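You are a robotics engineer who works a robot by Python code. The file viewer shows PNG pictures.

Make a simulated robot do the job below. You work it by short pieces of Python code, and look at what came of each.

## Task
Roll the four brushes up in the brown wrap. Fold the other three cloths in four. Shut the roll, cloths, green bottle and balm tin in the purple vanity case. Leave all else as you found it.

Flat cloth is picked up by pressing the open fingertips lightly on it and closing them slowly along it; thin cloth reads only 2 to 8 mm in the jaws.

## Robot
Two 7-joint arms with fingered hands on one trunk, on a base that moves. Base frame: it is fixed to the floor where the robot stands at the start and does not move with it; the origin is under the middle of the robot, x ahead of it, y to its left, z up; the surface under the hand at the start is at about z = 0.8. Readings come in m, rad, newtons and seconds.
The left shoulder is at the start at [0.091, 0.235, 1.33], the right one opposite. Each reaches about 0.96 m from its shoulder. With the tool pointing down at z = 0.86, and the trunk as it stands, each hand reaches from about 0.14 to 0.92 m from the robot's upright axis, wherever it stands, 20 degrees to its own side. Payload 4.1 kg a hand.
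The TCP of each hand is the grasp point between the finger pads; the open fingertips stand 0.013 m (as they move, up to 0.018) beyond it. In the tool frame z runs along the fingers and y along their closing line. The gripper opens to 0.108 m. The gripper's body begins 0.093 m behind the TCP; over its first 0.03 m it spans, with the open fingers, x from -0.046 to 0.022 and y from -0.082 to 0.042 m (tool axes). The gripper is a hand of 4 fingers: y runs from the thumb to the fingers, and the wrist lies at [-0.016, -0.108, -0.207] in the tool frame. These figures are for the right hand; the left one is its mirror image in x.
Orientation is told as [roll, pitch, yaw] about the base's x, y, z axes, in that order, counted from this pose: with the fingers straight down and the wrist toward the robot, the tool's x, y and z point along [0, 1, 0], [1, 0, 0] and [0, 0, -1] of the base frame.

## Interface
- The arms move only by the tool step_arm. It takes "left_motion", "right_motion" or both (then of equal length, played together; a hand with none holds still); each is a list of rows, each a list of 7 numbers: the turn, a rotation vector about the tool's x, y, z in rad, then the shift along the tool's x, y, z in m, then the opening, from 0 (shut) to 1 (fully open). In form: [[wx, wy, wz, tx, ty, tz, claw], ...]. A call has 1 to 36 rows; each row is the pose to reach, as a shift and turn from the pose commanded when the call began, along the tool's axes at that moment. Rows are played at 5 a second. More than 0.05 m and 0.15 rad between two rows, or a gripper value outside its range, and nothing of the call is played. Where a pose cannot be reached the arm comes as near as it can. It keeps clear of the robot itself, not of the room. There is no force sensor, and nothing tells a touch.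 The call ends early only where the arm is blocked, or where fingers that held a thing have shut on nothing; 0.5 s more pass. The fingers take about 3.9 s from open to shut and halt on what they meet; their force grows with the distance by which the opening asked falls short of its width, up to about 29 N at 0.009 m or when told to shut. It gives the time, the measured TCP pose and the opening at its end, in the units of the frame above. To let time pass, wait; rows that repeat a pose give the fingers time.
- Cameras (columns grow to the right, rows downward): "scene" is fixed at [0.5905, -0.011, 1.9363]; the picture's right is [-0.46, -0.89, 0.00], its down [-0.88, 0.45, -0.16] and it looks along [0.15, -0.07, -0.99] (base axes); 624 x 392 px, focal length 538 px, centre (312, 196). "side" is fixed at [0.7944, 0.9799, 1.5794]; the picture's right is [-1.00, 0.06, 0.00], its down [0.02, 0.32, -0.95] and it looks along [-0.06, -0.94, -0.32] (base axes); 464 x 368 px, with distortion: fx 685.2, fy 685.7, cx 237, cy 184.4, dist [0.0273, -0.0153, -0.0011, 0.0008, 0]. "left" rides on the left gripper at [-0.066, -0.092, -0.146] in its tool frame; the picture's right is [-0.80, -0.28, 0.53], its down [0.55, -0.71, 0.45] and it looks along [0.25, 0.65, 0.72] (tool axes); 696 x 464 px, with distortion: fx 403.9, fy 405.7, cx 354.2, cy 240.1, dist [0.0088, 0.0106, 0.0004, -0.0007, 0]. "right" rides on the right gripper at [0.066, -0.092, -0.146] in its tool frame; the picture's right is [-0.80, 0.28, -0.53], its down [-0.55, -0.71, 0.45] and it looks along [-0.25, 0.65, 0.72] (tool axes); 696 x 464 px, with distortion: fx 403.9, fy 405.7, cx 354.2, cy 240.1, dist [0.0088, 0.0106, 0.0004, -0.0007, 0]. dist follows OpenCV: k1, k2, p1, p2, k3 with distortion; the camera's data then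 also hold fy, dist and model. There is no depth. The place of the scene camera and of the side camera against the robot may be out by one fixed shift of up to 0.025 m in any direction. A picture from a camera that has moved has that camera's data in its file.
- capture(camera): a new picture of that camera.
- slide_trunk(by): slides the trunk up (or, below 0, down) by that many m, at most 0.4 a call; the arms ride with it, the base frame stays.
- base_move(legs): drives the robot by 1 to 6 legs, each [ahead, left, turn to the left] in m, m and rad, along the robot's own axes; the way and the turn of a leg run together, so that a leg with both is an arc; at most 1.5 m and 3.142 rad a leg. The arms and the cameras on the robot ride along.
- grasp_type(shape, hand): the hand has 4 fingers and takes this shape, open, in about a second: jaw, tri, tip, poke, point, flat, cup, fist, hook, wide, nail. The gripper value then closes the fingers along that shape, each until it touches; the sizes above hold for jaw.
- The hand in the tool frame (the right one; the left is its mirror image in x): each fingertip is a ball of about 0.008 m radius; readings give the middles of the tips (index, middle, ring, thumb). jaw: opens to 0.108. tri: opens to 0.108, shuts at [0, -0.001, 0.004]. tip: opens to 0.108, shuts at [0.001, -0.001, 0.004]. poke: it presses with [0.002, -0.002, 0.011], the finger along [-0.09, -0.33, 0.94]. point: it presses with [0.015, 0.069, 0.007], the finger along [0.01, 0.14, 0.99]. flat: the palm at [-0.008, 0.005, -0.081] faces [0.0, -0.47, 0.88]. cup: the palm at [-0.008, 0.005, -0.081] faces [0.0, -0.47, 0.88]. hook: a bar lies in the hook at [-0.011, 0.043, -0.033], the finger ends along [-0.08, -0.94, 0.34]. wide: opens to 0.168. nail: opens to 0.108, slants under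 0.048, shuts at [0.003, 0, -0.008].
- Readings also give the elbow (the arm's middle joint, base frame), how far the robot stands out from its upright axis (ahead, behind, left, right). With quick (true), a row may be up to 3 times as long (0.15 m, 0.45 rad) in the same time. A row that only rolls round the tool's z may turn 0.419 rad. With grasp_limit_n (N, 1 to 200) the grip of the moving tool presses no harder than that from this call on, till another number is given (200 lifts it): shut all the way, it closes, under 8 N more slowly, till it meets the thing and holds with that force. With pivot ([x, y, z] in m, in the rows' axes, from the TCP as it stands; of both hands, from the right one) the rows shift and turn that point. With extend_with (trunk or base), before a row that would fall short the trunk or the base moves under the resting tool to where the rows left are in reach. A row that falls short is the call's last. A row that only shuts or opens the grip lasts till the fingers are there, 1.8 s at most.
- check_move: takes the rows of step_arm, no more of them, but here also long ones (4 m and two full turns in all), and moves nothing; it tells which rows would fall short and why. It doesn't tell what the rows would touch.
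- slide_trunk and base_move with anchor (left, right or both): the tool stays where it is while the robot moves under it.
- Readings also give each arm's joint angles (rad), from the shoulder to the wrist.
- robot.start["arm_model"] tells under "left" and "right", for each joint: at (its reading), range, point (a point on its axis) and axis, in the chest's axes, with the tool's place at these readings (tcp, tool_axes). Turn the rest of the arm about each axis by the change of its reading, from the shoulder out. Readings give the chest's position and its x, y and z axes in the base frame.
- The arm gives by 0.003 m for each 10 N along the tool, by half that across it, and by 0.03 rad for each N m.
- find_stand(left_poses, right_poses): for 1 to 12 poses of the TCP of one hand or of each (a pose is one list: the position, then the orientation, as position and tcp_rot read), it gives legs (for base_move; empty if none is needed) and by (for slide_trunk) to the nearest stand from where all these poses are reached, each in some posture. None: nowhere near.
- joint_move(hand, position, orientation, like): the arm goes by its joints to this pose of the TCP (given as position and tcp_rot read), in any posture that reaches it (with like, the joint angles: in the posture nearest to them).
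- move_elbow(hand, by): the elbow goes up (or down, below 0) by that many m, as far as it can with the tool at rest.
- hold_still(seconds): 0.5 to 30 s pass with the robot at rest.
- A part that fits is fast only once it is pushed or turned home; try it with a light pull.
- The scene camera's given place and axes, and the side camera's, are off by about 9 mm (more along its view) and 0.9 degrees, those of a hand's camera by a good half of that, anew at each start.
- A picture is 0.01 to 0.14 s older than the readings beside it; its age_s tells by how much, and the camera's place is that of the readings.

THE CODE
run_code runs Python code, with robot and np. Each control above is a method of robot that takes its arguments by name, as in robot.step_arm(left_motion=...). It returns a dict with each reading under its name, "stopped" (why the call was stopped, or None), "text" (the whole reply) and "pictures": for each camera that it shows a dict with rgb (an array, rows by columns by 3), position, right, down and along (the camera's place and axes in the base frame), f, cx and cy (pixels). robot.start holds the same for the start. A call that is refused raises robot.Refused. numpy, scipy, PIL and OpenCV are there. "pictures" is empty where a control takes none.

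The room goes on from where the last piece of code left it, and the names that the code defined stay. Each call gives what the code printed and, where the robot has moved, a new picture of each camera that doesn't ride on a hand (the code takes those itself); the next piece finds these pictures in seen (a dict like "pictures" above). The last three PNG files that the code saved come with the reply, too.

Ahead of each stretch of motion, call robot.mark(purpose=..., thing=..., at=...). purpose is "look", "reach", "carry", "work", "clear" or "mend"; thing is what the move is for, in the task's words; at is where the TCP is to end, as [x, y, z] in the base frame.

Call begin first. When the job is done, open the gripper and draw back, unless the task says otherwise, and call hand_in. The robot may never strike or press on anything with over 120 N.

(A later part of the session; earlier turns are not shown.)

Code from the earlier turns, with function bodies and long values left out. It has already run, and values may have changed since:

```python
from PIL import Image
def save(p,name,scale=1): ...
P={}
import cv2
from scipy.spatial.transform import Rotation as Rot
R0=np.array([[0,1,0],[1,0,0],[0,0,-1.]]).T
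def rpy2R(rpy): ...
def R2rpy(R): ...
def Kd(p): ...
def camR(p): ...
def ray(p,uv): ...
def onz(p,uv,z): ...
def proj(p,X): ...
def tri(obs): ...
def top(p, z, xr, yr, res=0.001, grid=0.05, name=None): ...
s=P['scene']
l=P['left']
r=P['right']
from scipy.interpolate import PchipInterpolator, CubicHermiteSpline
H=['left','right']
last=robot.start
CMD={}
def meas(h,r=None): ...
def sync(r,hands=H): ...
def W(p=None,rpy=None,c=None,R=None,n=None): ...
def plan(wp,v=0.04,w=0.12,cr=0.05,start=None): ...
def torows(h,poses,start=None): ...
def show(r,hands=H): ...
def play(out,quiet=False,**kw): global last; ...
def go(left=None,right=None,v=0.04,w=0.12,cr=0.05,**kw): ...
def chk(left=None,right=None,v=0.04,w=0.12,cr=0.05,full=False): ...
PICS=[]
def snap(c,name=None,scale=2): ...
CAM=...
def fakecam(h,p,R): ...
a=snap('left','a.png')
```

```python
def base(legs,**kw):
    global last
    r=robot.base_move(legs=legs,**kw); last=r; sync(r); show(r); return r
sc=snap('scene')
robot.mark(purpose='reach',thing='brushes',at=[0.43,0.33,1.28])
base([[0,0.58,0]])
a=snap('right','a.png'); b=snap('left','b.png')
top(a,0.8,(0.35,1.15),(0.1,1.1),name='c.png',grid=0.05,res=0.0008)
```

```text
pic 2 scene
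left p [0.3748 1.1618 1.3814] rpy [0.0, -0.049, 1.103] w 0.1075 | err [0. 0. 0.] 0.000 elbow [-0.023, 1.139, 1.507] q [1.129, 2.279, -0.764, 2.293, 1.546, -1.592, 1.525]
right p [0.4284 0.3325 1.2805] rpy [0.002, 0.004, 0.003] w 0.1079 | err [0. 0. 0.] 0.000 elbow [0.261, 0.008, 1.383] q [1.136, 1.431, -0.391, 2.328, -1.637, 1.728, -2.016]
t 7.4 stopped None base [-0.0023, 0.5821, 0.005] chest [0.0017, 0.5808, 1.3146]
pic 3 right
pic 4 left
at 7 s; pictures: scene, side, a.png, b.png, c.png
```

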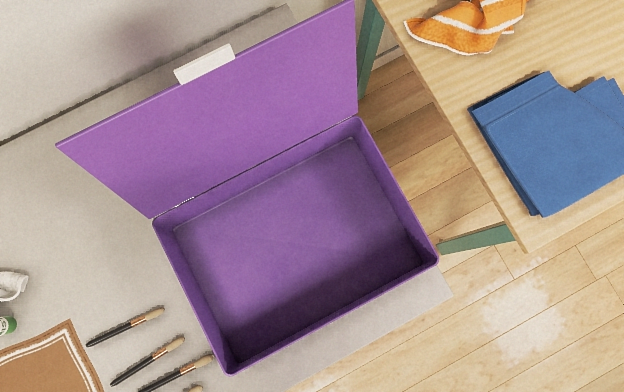

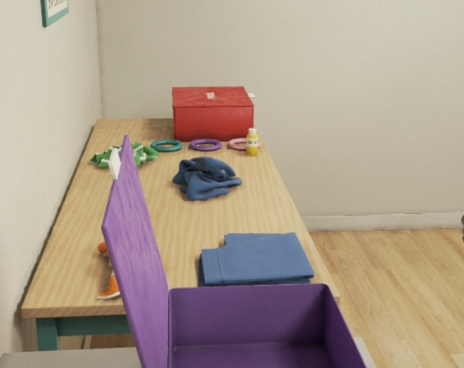

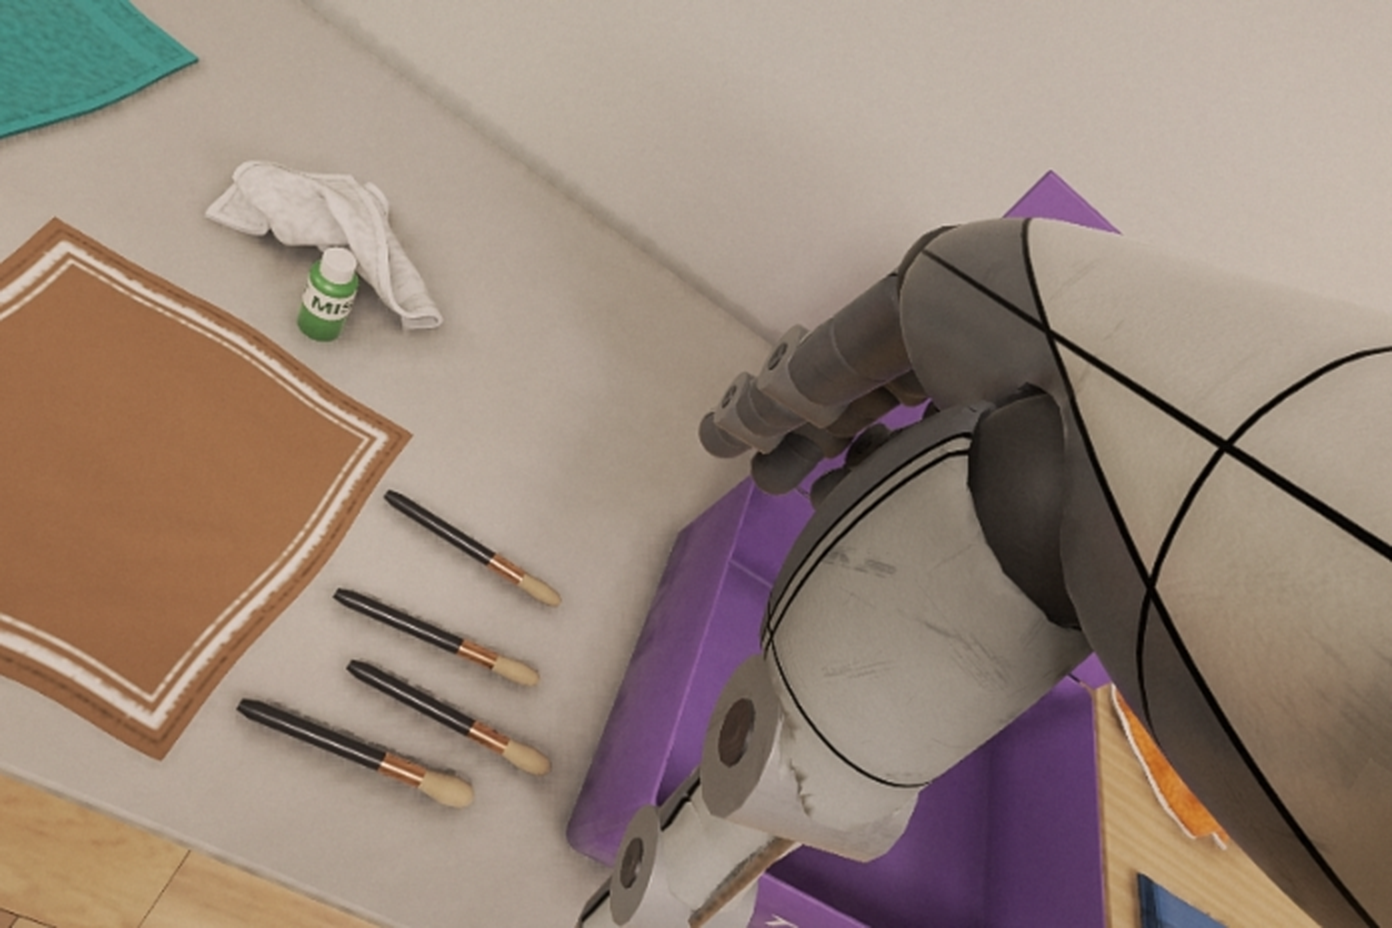

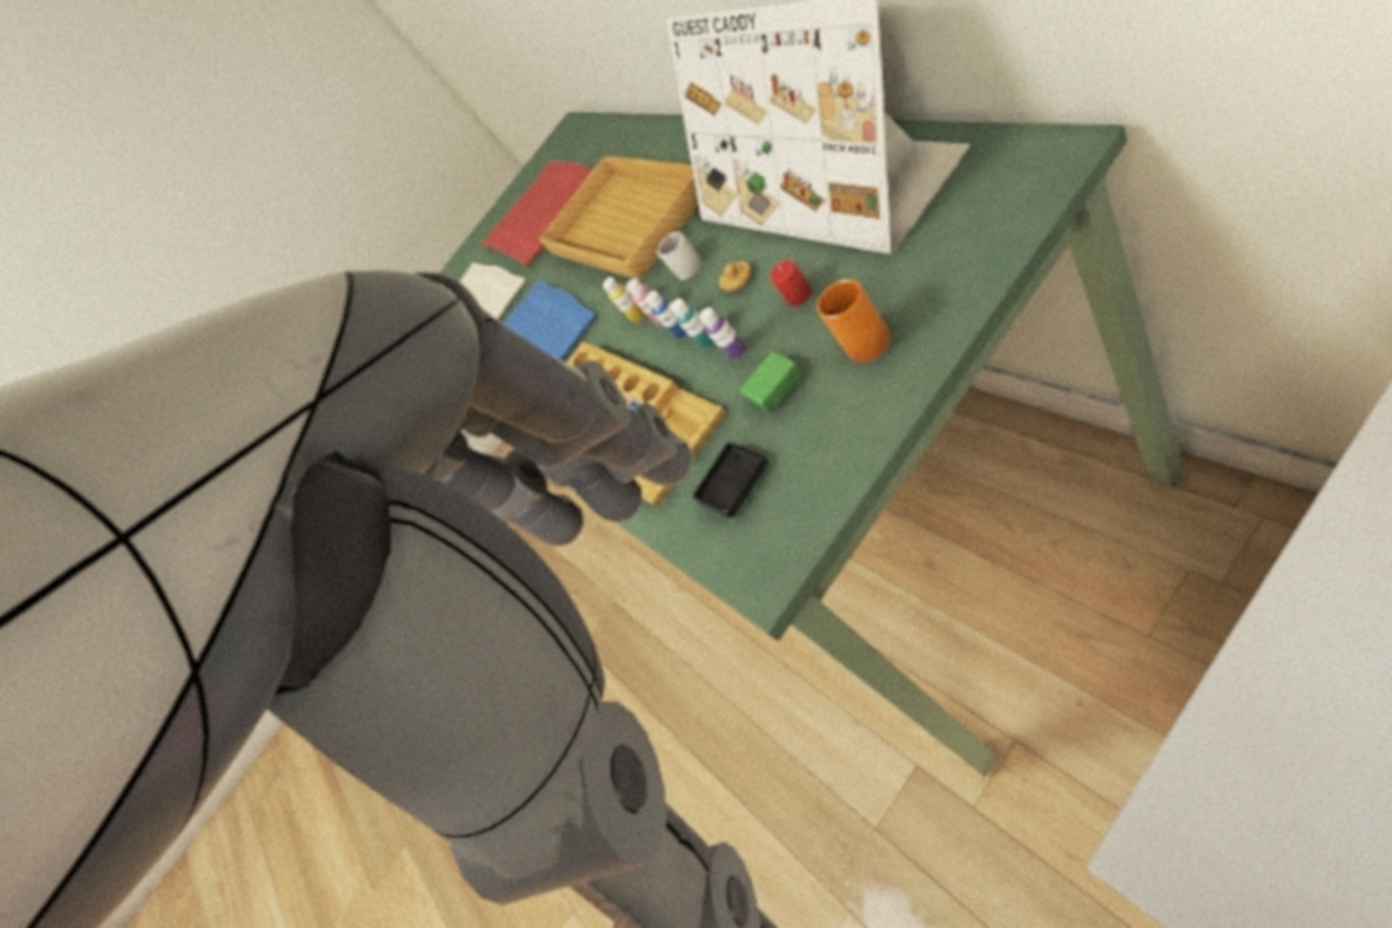

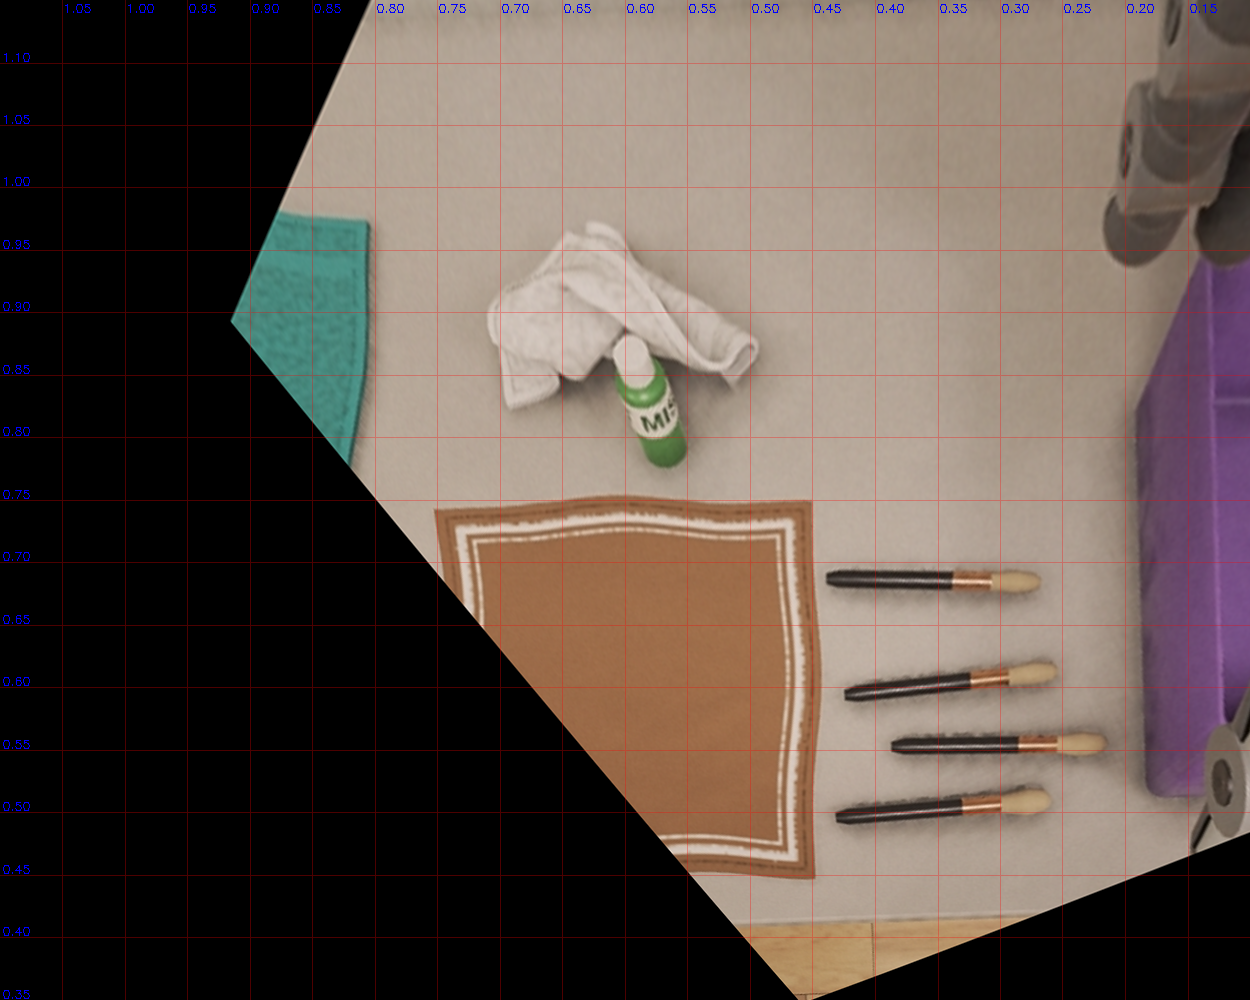

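```python
def crops(items,name,half=20,sc=6,cols=6):
    tiles=[]
    for lab,p,(u,v) in items:
        im=np.asarray(p['rgb']).astype(np.uint8)
        M=np.array([[1/sc,0,u-half],[0,1/sc,v-half]],float)
        t=cv2.warpAffine(im,M,(2*half*sc,2*half*sc),flags=cv2.INTER_CUBIC|cv2.WARP_INVERSE_MAP)
        c=half*sc
        for d in (-1,1):
            cv2.line(t,(c+d*5,c),(c+d*16,c),(255,0,0),1);cv2.line(t,(c,c+d*5),(c,c+d*16),(255,0,0),1)
        cv2.putText(t,lab,(3,14),0,0.5,(0,0,255),1); cv2.putText(t,'%.1f,%.1f'%(u,v),(3,2*c-5),0,0.5,(0,0,255),1)
        tiles.append(t)
    while len(tiles)%cols: tiles.append(np.zeros_like(tiles[0]))
    Image.fromarray(np.vstack([np.hstack(tiles[i:i+cols]) for i in range(0,len(tiles),cols)])).save(name)
for k in ('left','right'):
    P[k]=dict(P[k]); P[k]['cam']=k; P[k]['tcp']=meas(k,robot.start)
P['side']=dict(P['side']); P['side']['cam']='side'
IM={'L0':P['left'],'R0':P['right'],'L1':PICS[0],'R1':PICS[1],'S':PICS[2],'R2':PICS[3],'L2':PICS[4],'D':P['side']}
def h2(u,v): return (u/2-0.25,v/2-0.25)
OBS={
 'wrapFL':{'L1':h2(1189,458),'R2':h2(55,217)},
 'wrapFR':{'S':(71,319),'R2':h2(412,435),'L0':h2(772,845)},
 'tealFR':{'L1':h2(1265,251),'R2':h2(199,60)},
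 'tealFL':{'L1':h2(1047,208),'L0':h2(286,861)},
 'b1h':{'S':(86.5,345),'R2':h2(386,495),'L0':h2(806,921)},
 'b1t':{'S':(164.5,309),'R2':h2(560,601),'L0':h2(1012,830)},
 'b2h':{'S':(110.5,384.5),'R2':h2(335,594)},
 'b2t':{'S':(184.5,338),'R2':h2(539,680)},
 'tabNL':{'L1':h2(669,549),'L2':h2(1088,868)},
 'tabNR':{'S':(453.5,296),'R1':h2(356,875)},
 'lidL':{'S':(55.5,145.5),'L0':h2(657,143),'R2':h2(1050,170),'D':(103,226)},
 'lidR':{'R0':h2(745,55),'R1':h2(889,14),'D':(126.5,135)},
 'hingeR':{'S':(358,114.5),'R0':h2(472,458),'R1':h2(628,356)},
 'hingeL':{'S':(151,218),'L0':h2(947,529)},
 'gtF':{'L1':h2(803,119),'L2':h2(1126,127)},
 'orange':{'S':(404,22),'R0':h2(695,525)},
}
it=[(n+' '+k,IM[k],uv) for n,o in OBS.items() for k,uv in o.items()]
crops(it[:24],'a.png');crops(it[24:],'b.png')
```

```text
at 7 s; pictures: a.png, b.png
```

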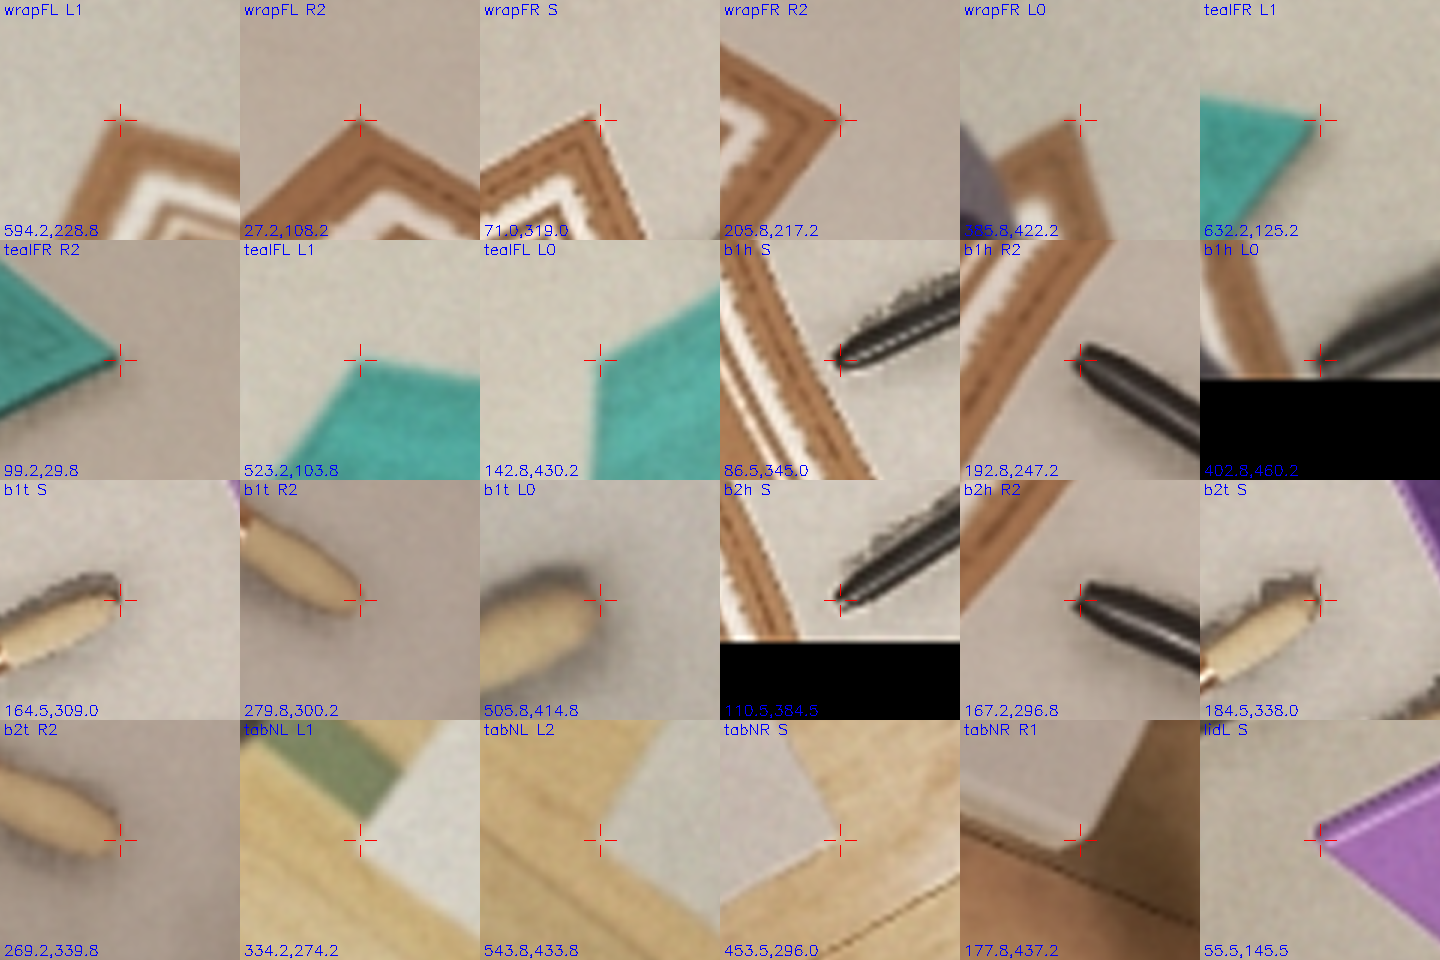

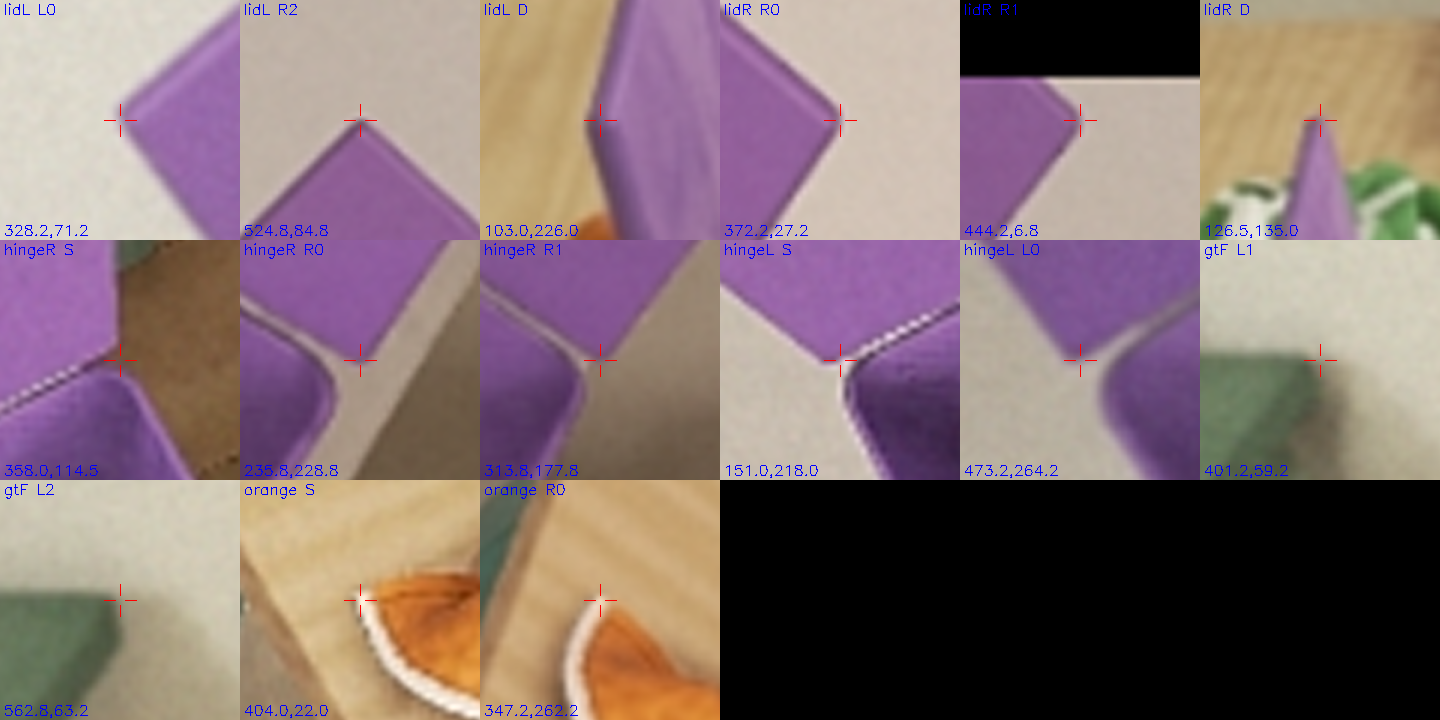

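```python
OBS['wrapFL']['L1']=(593.2,228.0); OBS['wrapFR']['S']=(70.2,317.8); OBS['wrapFR']['L0']=(385.2,421.5)
OBS['hingeR']['S']=(357.8,113.0); OBS['hingeL']['S']=(150.5,218.5); OBS['tabNR']['S']=(453.2,295.8); OBS['tabNR']['R1']=(178.5,436.5)
OBS['gtF']['L1']=(400.5,58.5); OBS['gtF']['L2']=(562.8,62.5)
it=[]
for k,r in (('L0',robot.start),('R0',robot.start)):
    p=IM[k]; h=p['cam']; pt,Rt=p['tcp']
    tips=pt+np.array(r[h+'_fingertips'])@Rt.T
    uv=proj(p,tips); print(k,uv, np.linalg.norm(tips-p['position'],axis=1))
    it+=[(k+str(i),p,tuple(uv[i])) for i in range(3)]
    print(Rt.T@(p['position']-pt), Rt.T@camR(p))
for k in ('L1','L2','R1','R2'):
    p=IM[k]; pt,Rt=p['tcp']; print(k,Rt.T@(p['position']-pt), (Rt.T@camR(p)).ravel())
crops(it,'a.png',half=30,sc=7,cols=3)
```

```text
L0 [[338.521  221.6612]
 [312.0385 241.8233]
 [283.8868 254.8951]
 [389.04   478.2178]] [0.2214 0.2274 0.2318 0.1674]
[-0.0656 -0.092  -0.1458] [[-0.7978  0.549   0.2496]
 [-0.2823 -0.7056  0.6499]
 [ 0.5329  0.448   0.7179]]
R0 [[365.2011 220.4463]
 [393.2966 240.7384]
 [423.4365 253.1423]
 [313.2006 477.3184]] [0.2213 0.2271 0.2308 0.1674]
[ 0.0637 -0.0913 -0.1463] [[-0.7985 -0.5484 -0.2483]
 [ 0.2822 -0.7054  0.6502]
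 [-0.5318  0.4491  0.718 ]]
L1 [-0.0652 -0.092  -0.1459] [-0.7985  0.5486  0.2478 -0.283  -0.7053  0.65    0.5314  0.449   0.7184]
L2 [-0.0653 -0.0919 -0.1458] [-0.7979  0.5492  0.2484 -0.2832 -0.7054  0.6498  0.5322  0.4481  0.7183]
R1 [ 0.0639 -0.0913 -0.1463] [-0.7982 -0.5486 -0.2488  0.2823 -0.7056  0.65   -0.5321  0.4486  0.718 ]
R2 [ 0.0639 -0.0915 -0.1462] [-0.7975 -0.5498 -0.2484  0.2827 -0.7043  0.6511 -0.533   0.4491  0.7171]
at 7 s; pictures: a.png
```

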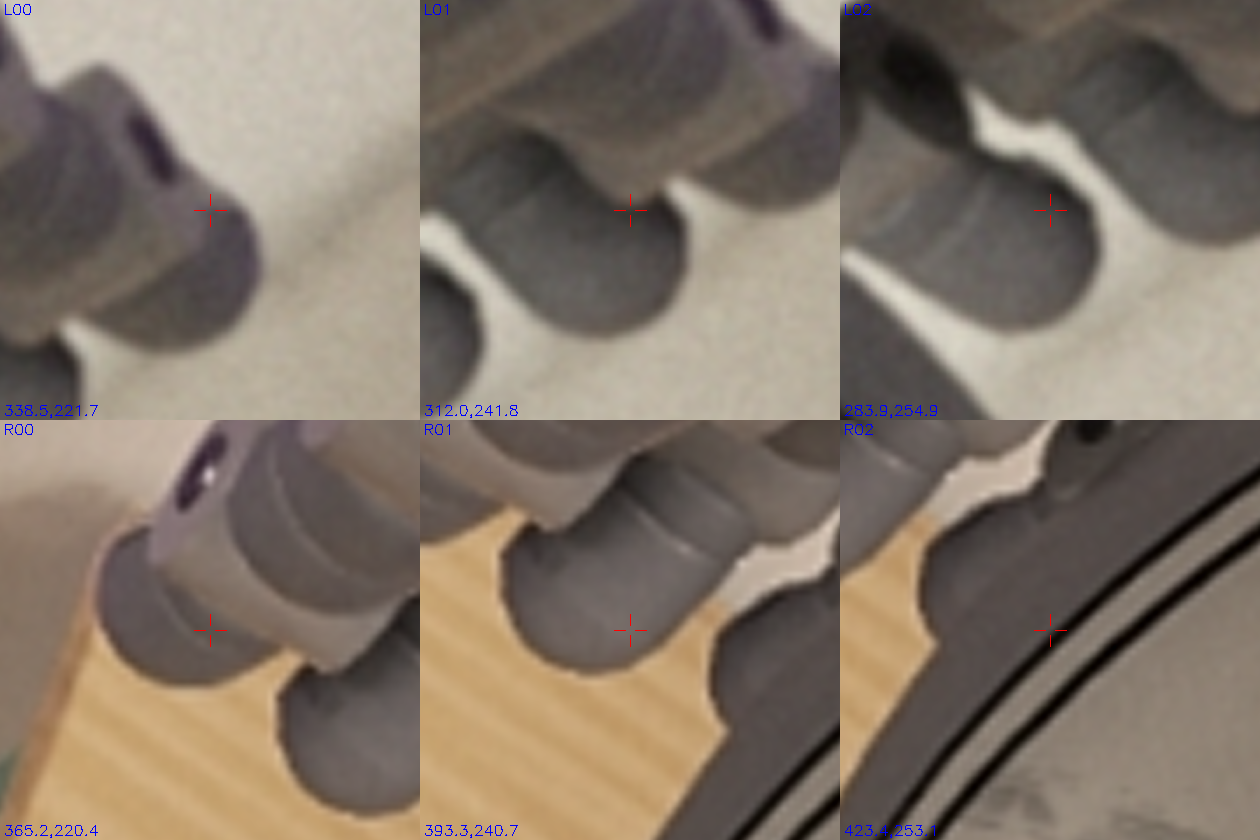

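```python
from scipy.optimize import least_squares
TIPOBS=[]
for k,off in (('L0',[(-5,7.4),(-4.3,5.7),(-5,5)]),('R0',[(-3.3,-4.6),(-5.7,-6.4),(-6,-7)])):
    p=IM[k]; h=p['cam']; pt,Rt=p['tcp']; tips=pt+np.array(robot.start[h+'_fingertips'])@Rt.T
    uv=proj(p,tips)
    for i in range(3): TIPOBS.append((k,tips[i],uv[i]+off[i]))
CAMS=['left','right','scene','side']
COR={c:np.zeros(6) for c in CAMS}
def fix(p,cor=None):
    c=(cor or COR)[p['cam']]; A=camR(p); d=dict(p)
    d['position']=np.array(p['position'])+A@c[:3]
    d['right'],d['down'],d['along']=(A@Rot.from_rotvec(c[3:]).as_matrix()).T
    return d
ZREL={'wrapFL':0.002,'wrapFR':0.002,'tealFR':0.003,'tealFL':0.003,'b1h':0.007,'b1t':0.008,'b2h':0.007,'b2t':0.008,'tabNL':-0.002,'tabNR':-0.002}
ZT=0.8; ZPRIOR=(0.8,0.05)
def BA():
    global COR,ZT,PT
    names=list(OBS); X0=[tri([(fix(IM[k]),uv) for k,uv in OBS[n].items()])[0] if len(OBS[n])>1 else onz(fix(IM[list(OBS[n])[0]]),list(OBS[n].values())[0],ZT) for n in names]
    def res(x):
        cor={c:x[6*i:6*i+6] for i,c in enumerate(CAMS)}; zt=x[24]; X=x[25:].reshape(-1,3); out=[]
        F={k:fix(p,cor) for k,p in IM.items()}
        for n,Xi in zip(names,X):
            for k,uv in OBS[n].items(): out+=list((proj(F[k],Xi)[0]-uv)/1.0)
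            if n in ZREL: out.append((Xi[2]-zt-ZREL[n])/0.0015)
        for k,Xi,uv in TIPOBS: out+=list((proj(F[k],Xi)[0]-uv)/2.0)
        for c in CAMS:
            s=(0.003,0.006) if c in H else (0.015,0.01)
            out+=list(cor[c][:3]/s[0])+list(cor[c][3:]/s[1])
        out.append((zt-ZPRIOR[0])/ZPRIOR[1])
        return np.array(out)
    x0=np.r_[np.concatenate([COR[c] for c in CAMS]),ZT,np.ravel(X0)]
    s=least_squares(res,x0,x_scale=0.01,loss='soft_l1')
    x=s.x; COR={c:x[6*i:6*i+6] for i,c in enumerate(CAMS)}; ZT=x[24]; PT=dict(zip(names,x[25:].reshape(-1,3)))
    cov=np.linalg.inv(s.jac.T@s.jac)
    print('cost',s.cost,'ZT',ZT,'+-',np.sqrt(cov[24,24])); 
    for c in CAMS: print(c,COR[c])
    for n in names: print(n,PT[n],[(k,(proj(fix(IM[k]),PT[n])[0]-uv).round(1).tolist()) for k,uv in OBS[n].items()])
    print([(proj(fix(IM[k]),Xi)[0]-uv).round(1).tolist() for k,Xi,uv in TIPOBS])
BA()
```

```text
cost 8.861055807825238 ZT 0.7968339510789886 +- 0.003770400486040518
left [ 0.0025 -0.0034 -0.0012  0.0011  0.0005 -0.0124]
right [ 0.0017  0.0028 -0.0006 -0.0014  0.0038  0.004 ]
scene [ 0.0133 -0.0047  0.0083 -0.0014  0.0004 -0.0104]
side [ 0.011   0.006   0.0013 -0.0012  0.001  -0.0014]
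wrapFL [0.7447 0.7481 0.7989] [('L1', [-0.1, -0.2]), ('R2', [0.0, 0.2])]
wrapFR [0.7501 0.4454 0.7985] [('S', [-0.0, 0.4]), ('R2', [0.4, 0.1]), ('L0', [-0.4, -0.0])]
tealFR [0.9751 0.7992 0.7998] [('L1', [0.1, 0.1]), ('R2', [-0.0, -0.1])]
tealFL [0.9919 1.0483 0.7999] [('L1', [-0.1, 0.1]), ('L0', [0.0, -0.1])]
b1h [0.6856 0.4339 0.8037] [('S', [-0.0, -0.1]), ('R2', [0.1, -1.1]), ('L0', [0.6, 0.4])]
b1t [0.6808 0.2638 0.8051] [('S', [-0.3, -0.2]), ('R2', [-0.2, 0.9]), ('L0', [-0.1, -0.2])]
b2h [0.592  0.4198 0.8037] [('S', [0.5, 0.4]), ('R2', [0.0, -0.5])]
b2t [0.6105 0.2506 0.8051] [('S', [-0.2, -0.5]), ('R2', [-0.2, 0.4])]
tabNL [0.3907 1.2144 0.7949] [('L1', [-0.2, 0.8]), ('L2', [0.2, -0.4])]
tabNR [ 0.438  -0.2802  0.7947] [('S', [0.3, 0.2]), ('R1', [-0.0, -0.2])]
lidL [0.8963 0.19   1.2521] [('S', [0.3, -0.0]), ('L0', [-0.2, -0.2]), ('R2', [-0.3, -0.1]), ('D', [0.1, 0.1])]
lidR [ 0.9057 -0.2489  1.2527] [('R0', [-0.3, 0.1]), ('R1', [0.4, -0.0]), ('D', [-0.1, -0.0])]
hingeR [ 0.8398 -0.2496  0.9431] [('S', [-0.2, -0.2]), ('R0', [-0.2, 0.5]), ('R1', [0.3, -0.4])]
hingeL [0.8308 0.1857 0.941 ] [('S', [-0.3, -0.0]), ('L0', [0.2, -0.0])]
gtF [1.1221 1.6142 0.7882] [('L1', [0.0, -0.4]), ('L2', [-0.0, 0.2])]
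orange [ 1.02   -0.4744  0.7953] [('S', [-0.1, 0.1]), ('R0', [0.1, 0.0])]
[[0.4, -0.9], [-0.3, 0.2], [0.4, 0.5], [-1.5, -1.1], [1.0, 0.6], [1.3, 1.1]]
at 7 s; pictures: none, as the robot has not moved
```

```python
f=fix(IM['R2'])
BR=[]
for a,b in [((386,495),(560,601)),((335,594),(539,680)),((349,666),(550,768)),((239,705),(473,797))]:
    A=onz(f,h2(*a),ZT+0.007);B=onz(f,h2(*b),ZT+0.009);BR.append((A,B)); print(A,B,np.linalg.norm(A-B),np.arctan2(B[0]-A[0],A[1]-B[1]))
print('wrap',onz(f,[h2(55,217),h2(412,435),h2(163,760)],ZT+.002),onz(fix(IM['L1']),[h2(1000,734)],ZT+.002))
print('pink',onz(fix(IM['L1']),[h2(884,418),h2(1091,474),h2(955,702),h2(771,595)],ZT+.003))
print('teal',onz(fix(IM['L1']),[h2(1047,208),h2(1265,251),h2(1100,448),h2(914,366)],ZT+.003))
top(f,ZT+0.007,(0.42,0.77),(0.15,0.65),name='a.png',grid=0.02,res=0.0004)
```

```text
[0.6837 0.433  0.8038] [0.6821 0.2644 0.8058] 0.16861191615110904 -0.009898695653115925
[0.5911 0.4194 0.8038] [0.6108 0.2507 0.8058] 0.1698781988822563 0.11622882383981932
[0.5498 0.3819 0.8038] [0.5534 0.2123 0.8058] 0.16970851216502347 0.021256297325054022
[0.494  0.4269 0.8038] [0.5091 0.2572 0.8058] 0.17045157244095227 0.08821262642762766
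wrap [[0.7448 0.7484 0.7988]
 [0.7496 0.4461 0.7988]
 [0.448  0.4438 0.7988]] [[0.4416 0.7429 0.7988]]
pink [[0.6673 1.0558 0.7998]
 [0.6951 0.811  0.7998]
 [0.4419 0.7911 0.7998]
 [0.4219 1.0338 0.7998]]
teal [[0.9921 1.0483 0.7998]
 [0.975  0.7994 0.7998]
 [0.7234 0.8187 0.7998]
 [0.7421 1.0667 0.7998]]
at 7 s; pictures: a.png
```

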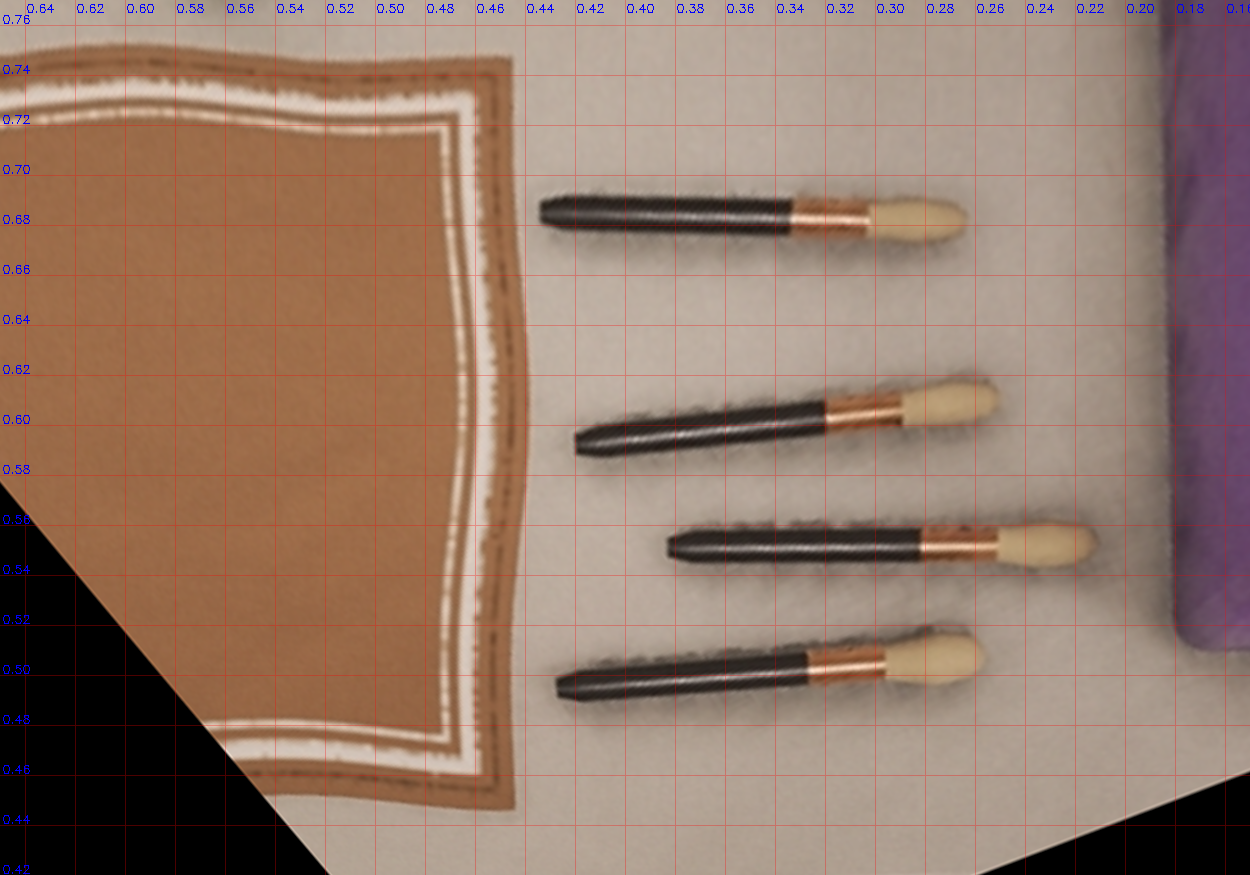

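```python
def view(h,pos,rpy,pts):
    f=fakecam(h,pos,rpy2R(rpy)); print(h,pos,rpy,'cam',f['position'],proj(f,pts).round(0).tolist())
pts=[[0.445,0.445,.8],[0.445,0.745,.8],[0.75,0.745,.8],[0.75,0.445,.8],[0.68,0.35,.8],[0.5,0.35,.8]]
for pos,rpy in [([0.42,0.80,1.05],[0,0,0]),([0.42,0.80,1.05],[0,0,-0.3]),([0.40,0.75,1.05],[0,0.1,-0.3]),([0.42,0.78,1.0],[0,0.1,-0.5])]:
    view('left',pos,rpy,pts)
chk(left=[W([0.40,0.78,1.05],[0,0.1,-0.3])],right=[W([0.683,0.348,0.86],[0,0,0],c=0.3)])
```

```text
left [0.42, 0.8, 1.05] [0, 0, 0] cam [0.328 0.734 1.196] [[-10000.0, -10000.0], [541.0, 353.0], [414.0, 157.0], [625.0, 4.0], [772.0, -44.0], [-10000.0, -10000.0]]
left [0.42, 0.8, 1.05] [0, 0, -0.3] cam [0.3126 0.7641 1.196 ] [[765.0, 98.0], [522.0, 344.0], [356.0, 198.0], [500.0, 40.0], [594.0, -8.0], [771.0, 5.0]]
left [0.4, 0.75, 1.05] [0, 0.1, -0.3] cam [0.307  0.7097 1.2045] [[675.0, 110.0], [456.0, 343.0], [309.0, 194.0], [448.0, 33.0], [537.0, -12.0], [688.0, 16.0]]
left [0.42, 0.78, 1.0] [0, 0.1, -0.5] cam [0.3208 0.759  1.1545] [[643.0, 42.0], [469.0, 323.0], [277.0, 204.0], [396.0, 22.0], [476.0, -35.0], [631.0, -42.0]]
16 rows: left hand would fall short: row 5, 6, 7, 8, 9, 10, 11, 12, 13, 14, 15, 16 (row 5: joint 2, 4 at its end (1 is at the shoulder); short by 0.033 m and 0.087 rad; another posture of the arm reaches the last pose; with extend_with the robot looks for a place from which the rows are in reach)
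left fingertips at the last pose, as now bent (base frame): [[0.455, 0.755, 1.04], [0.461, 0.773, 1.04], [0.467, 0.79, 1.043], [0.344, 0.806, 1.054]]
right fingertips at the last pose, as now bent (base frame): [[0.745, 0.358, 0.857], [0.746, 0.339, 0.857], [0.746, 0.321, 0.861], [0.623, 0.342, 0.858]]
at 7 s; pictures: scene, side
```

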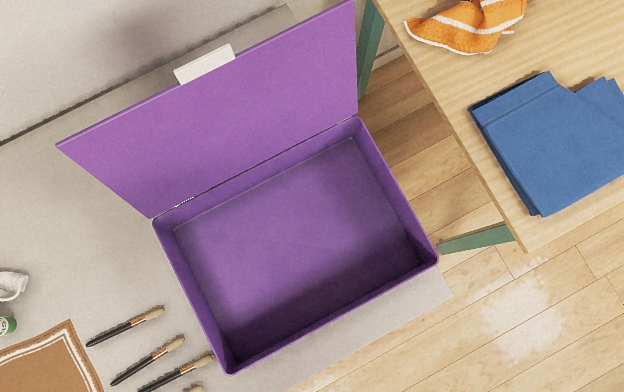

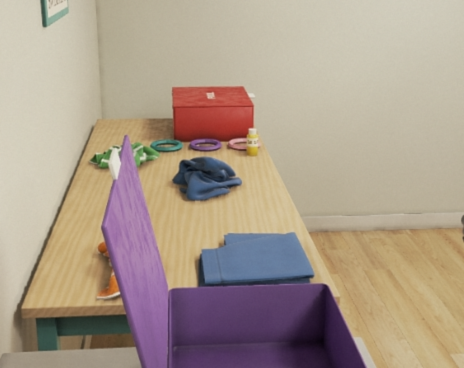

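```python
for pos,rpy in [([0.45,0.80,1.08],[0,0.1,-0.6]),([0.45,0.76,1.08],[0,0.15,-0.6]),([0.45,0.74,1.08],[0,0.2,-0.5])]:
    view('left',pos,rpy,pts)
    chk(left=[W([0.52,1.05,1.22],[0,0,0.3]),W(pos,rpy)],right=[W([0.60,0.345,1.03],[0,0,0],c=0.6),W([0.683,0.348,0.86],[0,0,0],c=0.3)])
```

```text
left [0.45, 0.8, 1.08] [0, 0.1, -0.6] cam [0.3492 0.789  1.2345] [[642.0, 84.0], [523.0, 336.0], [318.0, 241.0], [412.0, 70.0], [480.0, 18.0], [620.0, 13.0]]
17 rows: left hand would fall short: row 14, 15, 16, 17 (row 14: joint 4, 6 at its end (1 is at the shoulder); short by 0.019 m and 0.052 rad; another posture of the arm reaches the last pose; with extend_with the robot looks for a place from which the rows are in reach)
left fingertips at the last pose, as now bent (base frame): [[0.495, 0.76, 1.07], [0.506, 0.776, 1.07], [0.517, 0.79, 1.073], [0.404, 0.842, 1.084]]
right fingertips at the last pose, as now bent (base frame): [[0.745, 0.358, 0.857], [0.746, 0.339, 0.857], [0.746, 0.321, 0.861], [0.623, 0.342, 0.858]]
left [0.45, 0.76, 1.08] [0, 0.15, -0.6] cam [0.3557 0.7446 1.2381] [[618.0, 103.0], [498.0, 360.0], [297.0, 255.0], [390.0, 77.0], [459.0, 25.0], [598.0, 26.0]]
18 rows: left hand would fall short: row 15, 16, 17, 18 (row 15: joint 4, 6 at its end (1 is at the shoulder); short by 0.042 m and 0.105 rad; another posture of the arm reaches the last pose; with extend_with the robot looks for a place from which the rows are in reach)
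left fingertips at the last pose, as now bent (base frame): [[0.494, 0.72, 1.067], [0.505, 0.736, 1.067], [0.517, 0.75, 1.07], [0.404, 0.801, 1.087]]
right fingertips at the last pose, as now bent (base frame): [[0.745, 0.358, 0.857], [0.746, 0.339, 0.857], [0.746, 0.321, 0.861], [0.623, 0.342, 0.858]]
left [0.45, 0.74, 1.08] [0, 0.2, -0.5] cam [0.3647 0.7114 1.2414] [[632.0, 112.0], [481.0, 365.0], [292.0, 238.0], [400.0, 60.0], [477.0, 8.0], [622.0, 25.0]]
19 rows: left hand would fall short: row 15, 16, 17, 18, 19 (row 15: joint 4, 6 at its end (1 is at the shoulder); short by 0.02 m and 0.035 rad; another posture of the arm reaches the last pose; with extend_with the robot looks for a place from which the rows are in reach)
left fingertips at the last pose, as now bent (base frame): [[0.498, 0.705, 1.064], [0.507, 0.722, 1.064], [0.517, 0.737, 1.067], [0.401, 0.776, 1.09]]
right fingertips at the last pose, as now bent (base frame): [[0.745, 0.358, 0.857], [0.746, 0.339, 0.857], [0.746, 0.321, 0.861], [0.623, 0.342, 0.858]]
at 7 s; pictures: scene, side
```

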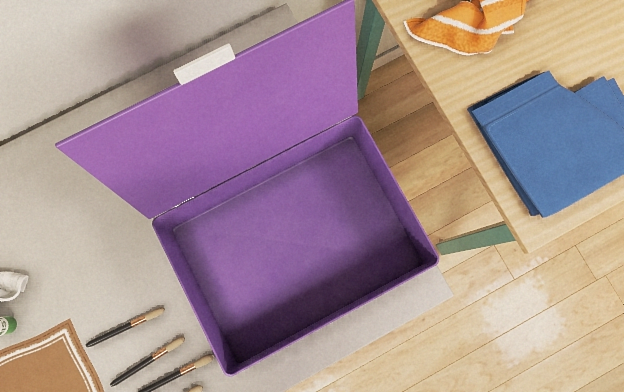

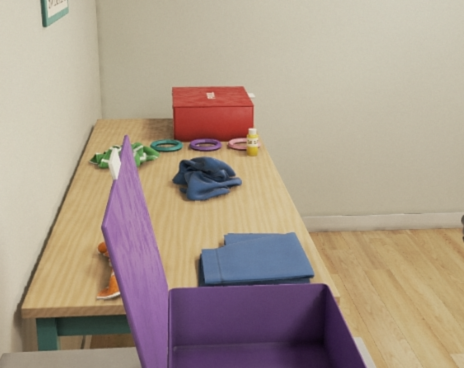

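```python
pts=[[0.445,0.445,.8],[0.445,0.745,.8],[0.75,0.745,.8],[0.75,0.445,.8],[0.54,0.51,.8],[0.54,0.68,.8]]
for pos,rpy in [([0.48,0.82,1.0],[0,0.1,-0.55]),([0.48,0.80,1.03],[0,0.05,-0.5]),([0.46,0.80,1.0],[0,0.1,-0.45])]:
    view('left',pos,rpy,pts)
    chk(left=[W([0.52,1.05,1.20],[0,0,0.3]),W(pos,rpy)],right=[W([0.60,0.345,1.03],[0,0,0],c=0.6),W([0.683,0.348,0.86],[0,0,0],c=0.3)])
```

```text
left [0.48, 0.82, 1.0] [0, 0.1, -0.55] cam [0.3799 0.804  1.1545] [[726.0, 4.0], [557.0, 316.0], [313.0, 202.0], [430.0, 8.0], [571.0, 61.0], [488.0, 209.0]]
18 rows: every row is in reach
left fingertips at the last pose, as now bent (base frame): [[0.527, 0.782, 0.99], [0.537, 0.798, 0.99], [0.547, 0.813, 0.993], [0.432, 0.859, 1.004]]
right fingertips at the last pose, as now bent (base frame): [[0.745, 0.358, 0.857], [0.746, 0.339, 0.857], [0.746, 0.321, 0.861], [0.623, 0.342, 0.858]]
left [0.48, 0.8, 1.03] [0, 0.05, -0.5] cam [0.3741 0.7826 1.1804] [[742.0, 66.0], [561.0, 361.0], [333.0, 228.0], [454.0, 46.0], [588.0, 110.0], [500.0, 249.0]]
18 rows: every row is in reach
left fingertips at the last pose, as now bent (base frame): [[0.529, 0.764, 1.023], [0.538, 0.781, 1.023], [0.548, 0.796, 1.026], [0.43, 0.837, 1.031]]
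right fingertips at the last pose, as now bent (base frame): [[0.745, 0.358, 0.857], [0.746, 0.339, 0.857], [0.746, 0.321, 0.861], [0.623, 0.342, 0.858]]
left [0.46, 0.8, 1.0] [0, 0.1, -0.45] cam [0.362  0.774  1.1545] [[737.0, 27.0], [526.0, 331.0], [310.0, 193.0], [443.0, 4.0], [574.0, 74.0], [474.0, 218.0]]
18 rows: every row is in reach
left fingertips at the last pose, as now bent (base frame): [[0.511, 0.767, 0.99], [0.519, 0.784, 0.99], [0.528, 0.8, 0.993], [0.408, 0.834, 1.004]]
right fingertips at the last pose, as now bent (base frame): [[0.745, 0.358, 0.857], [0.746, 0.339, 0.857], [0.746, 0.321, 0.861], [0.623, 0.342, 0.858]]
at 7 s; pictures: scene, side
```

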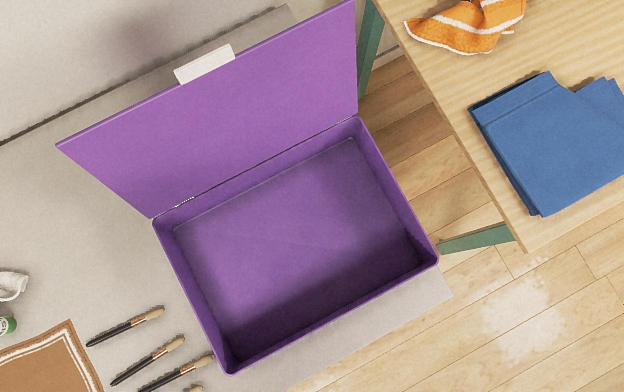

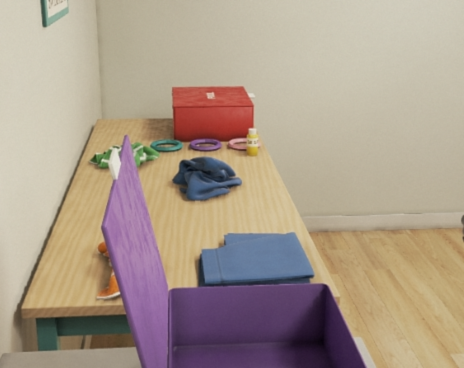

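```python
robot.mark(purpose='reach',thing='first brush',at=[0.683,0.348,0.81])
r=go(left=[W([0.52,1.05,1.20],[0,0,0.3]),W([0.48,0.80,1.03],[0,0.05,-0.5])],right=[W([0.60,0.345,1.03],[0,0,0],c=0.6),W([0.683,0.348,0.845],[0,0,0],c=0.28)])
print(r['right_fingertips'])
a=snap('right','a.png'); b=snap('left','b.png')
```

```text
left p [0.4801 0.8015 1.0301] rpy [-0.003, 0.052, -0.499] w 0.1075 | err [0.0001 0.0015 0.0001] 0.004 elbow [0.255, 1.164, 1.317] q [0.974, 1.398, -1.391, 2.519, 0.621, -0.953, 1.136]
right p [0.6845 0.3492 0.845 ] rpy [0.0, 0.004, 0.005] w 0.0289 | err [0.0015 0.0012 0.    ] 0.006 elbow [0.332, 0.116, 1.135] q [0.73, 0.808, -0.867, 1.433, -2.51, 0.958, -2.344]
t 12.1 stopped None base [-0.0023, 0.5822, 0.005] chest [0.004, 0.5824, 1.3147]
[[0.0085, 0.0232, 0.0045], [-0.0097, 0.023, 0.0043], [-0.0276, 0.0229, 0.0005], [-0.0012, -0.0228, 0.0025]]
pic 5 right
pic 6 left
at 12 s; pictures: scene, side, a.png, b.png
```

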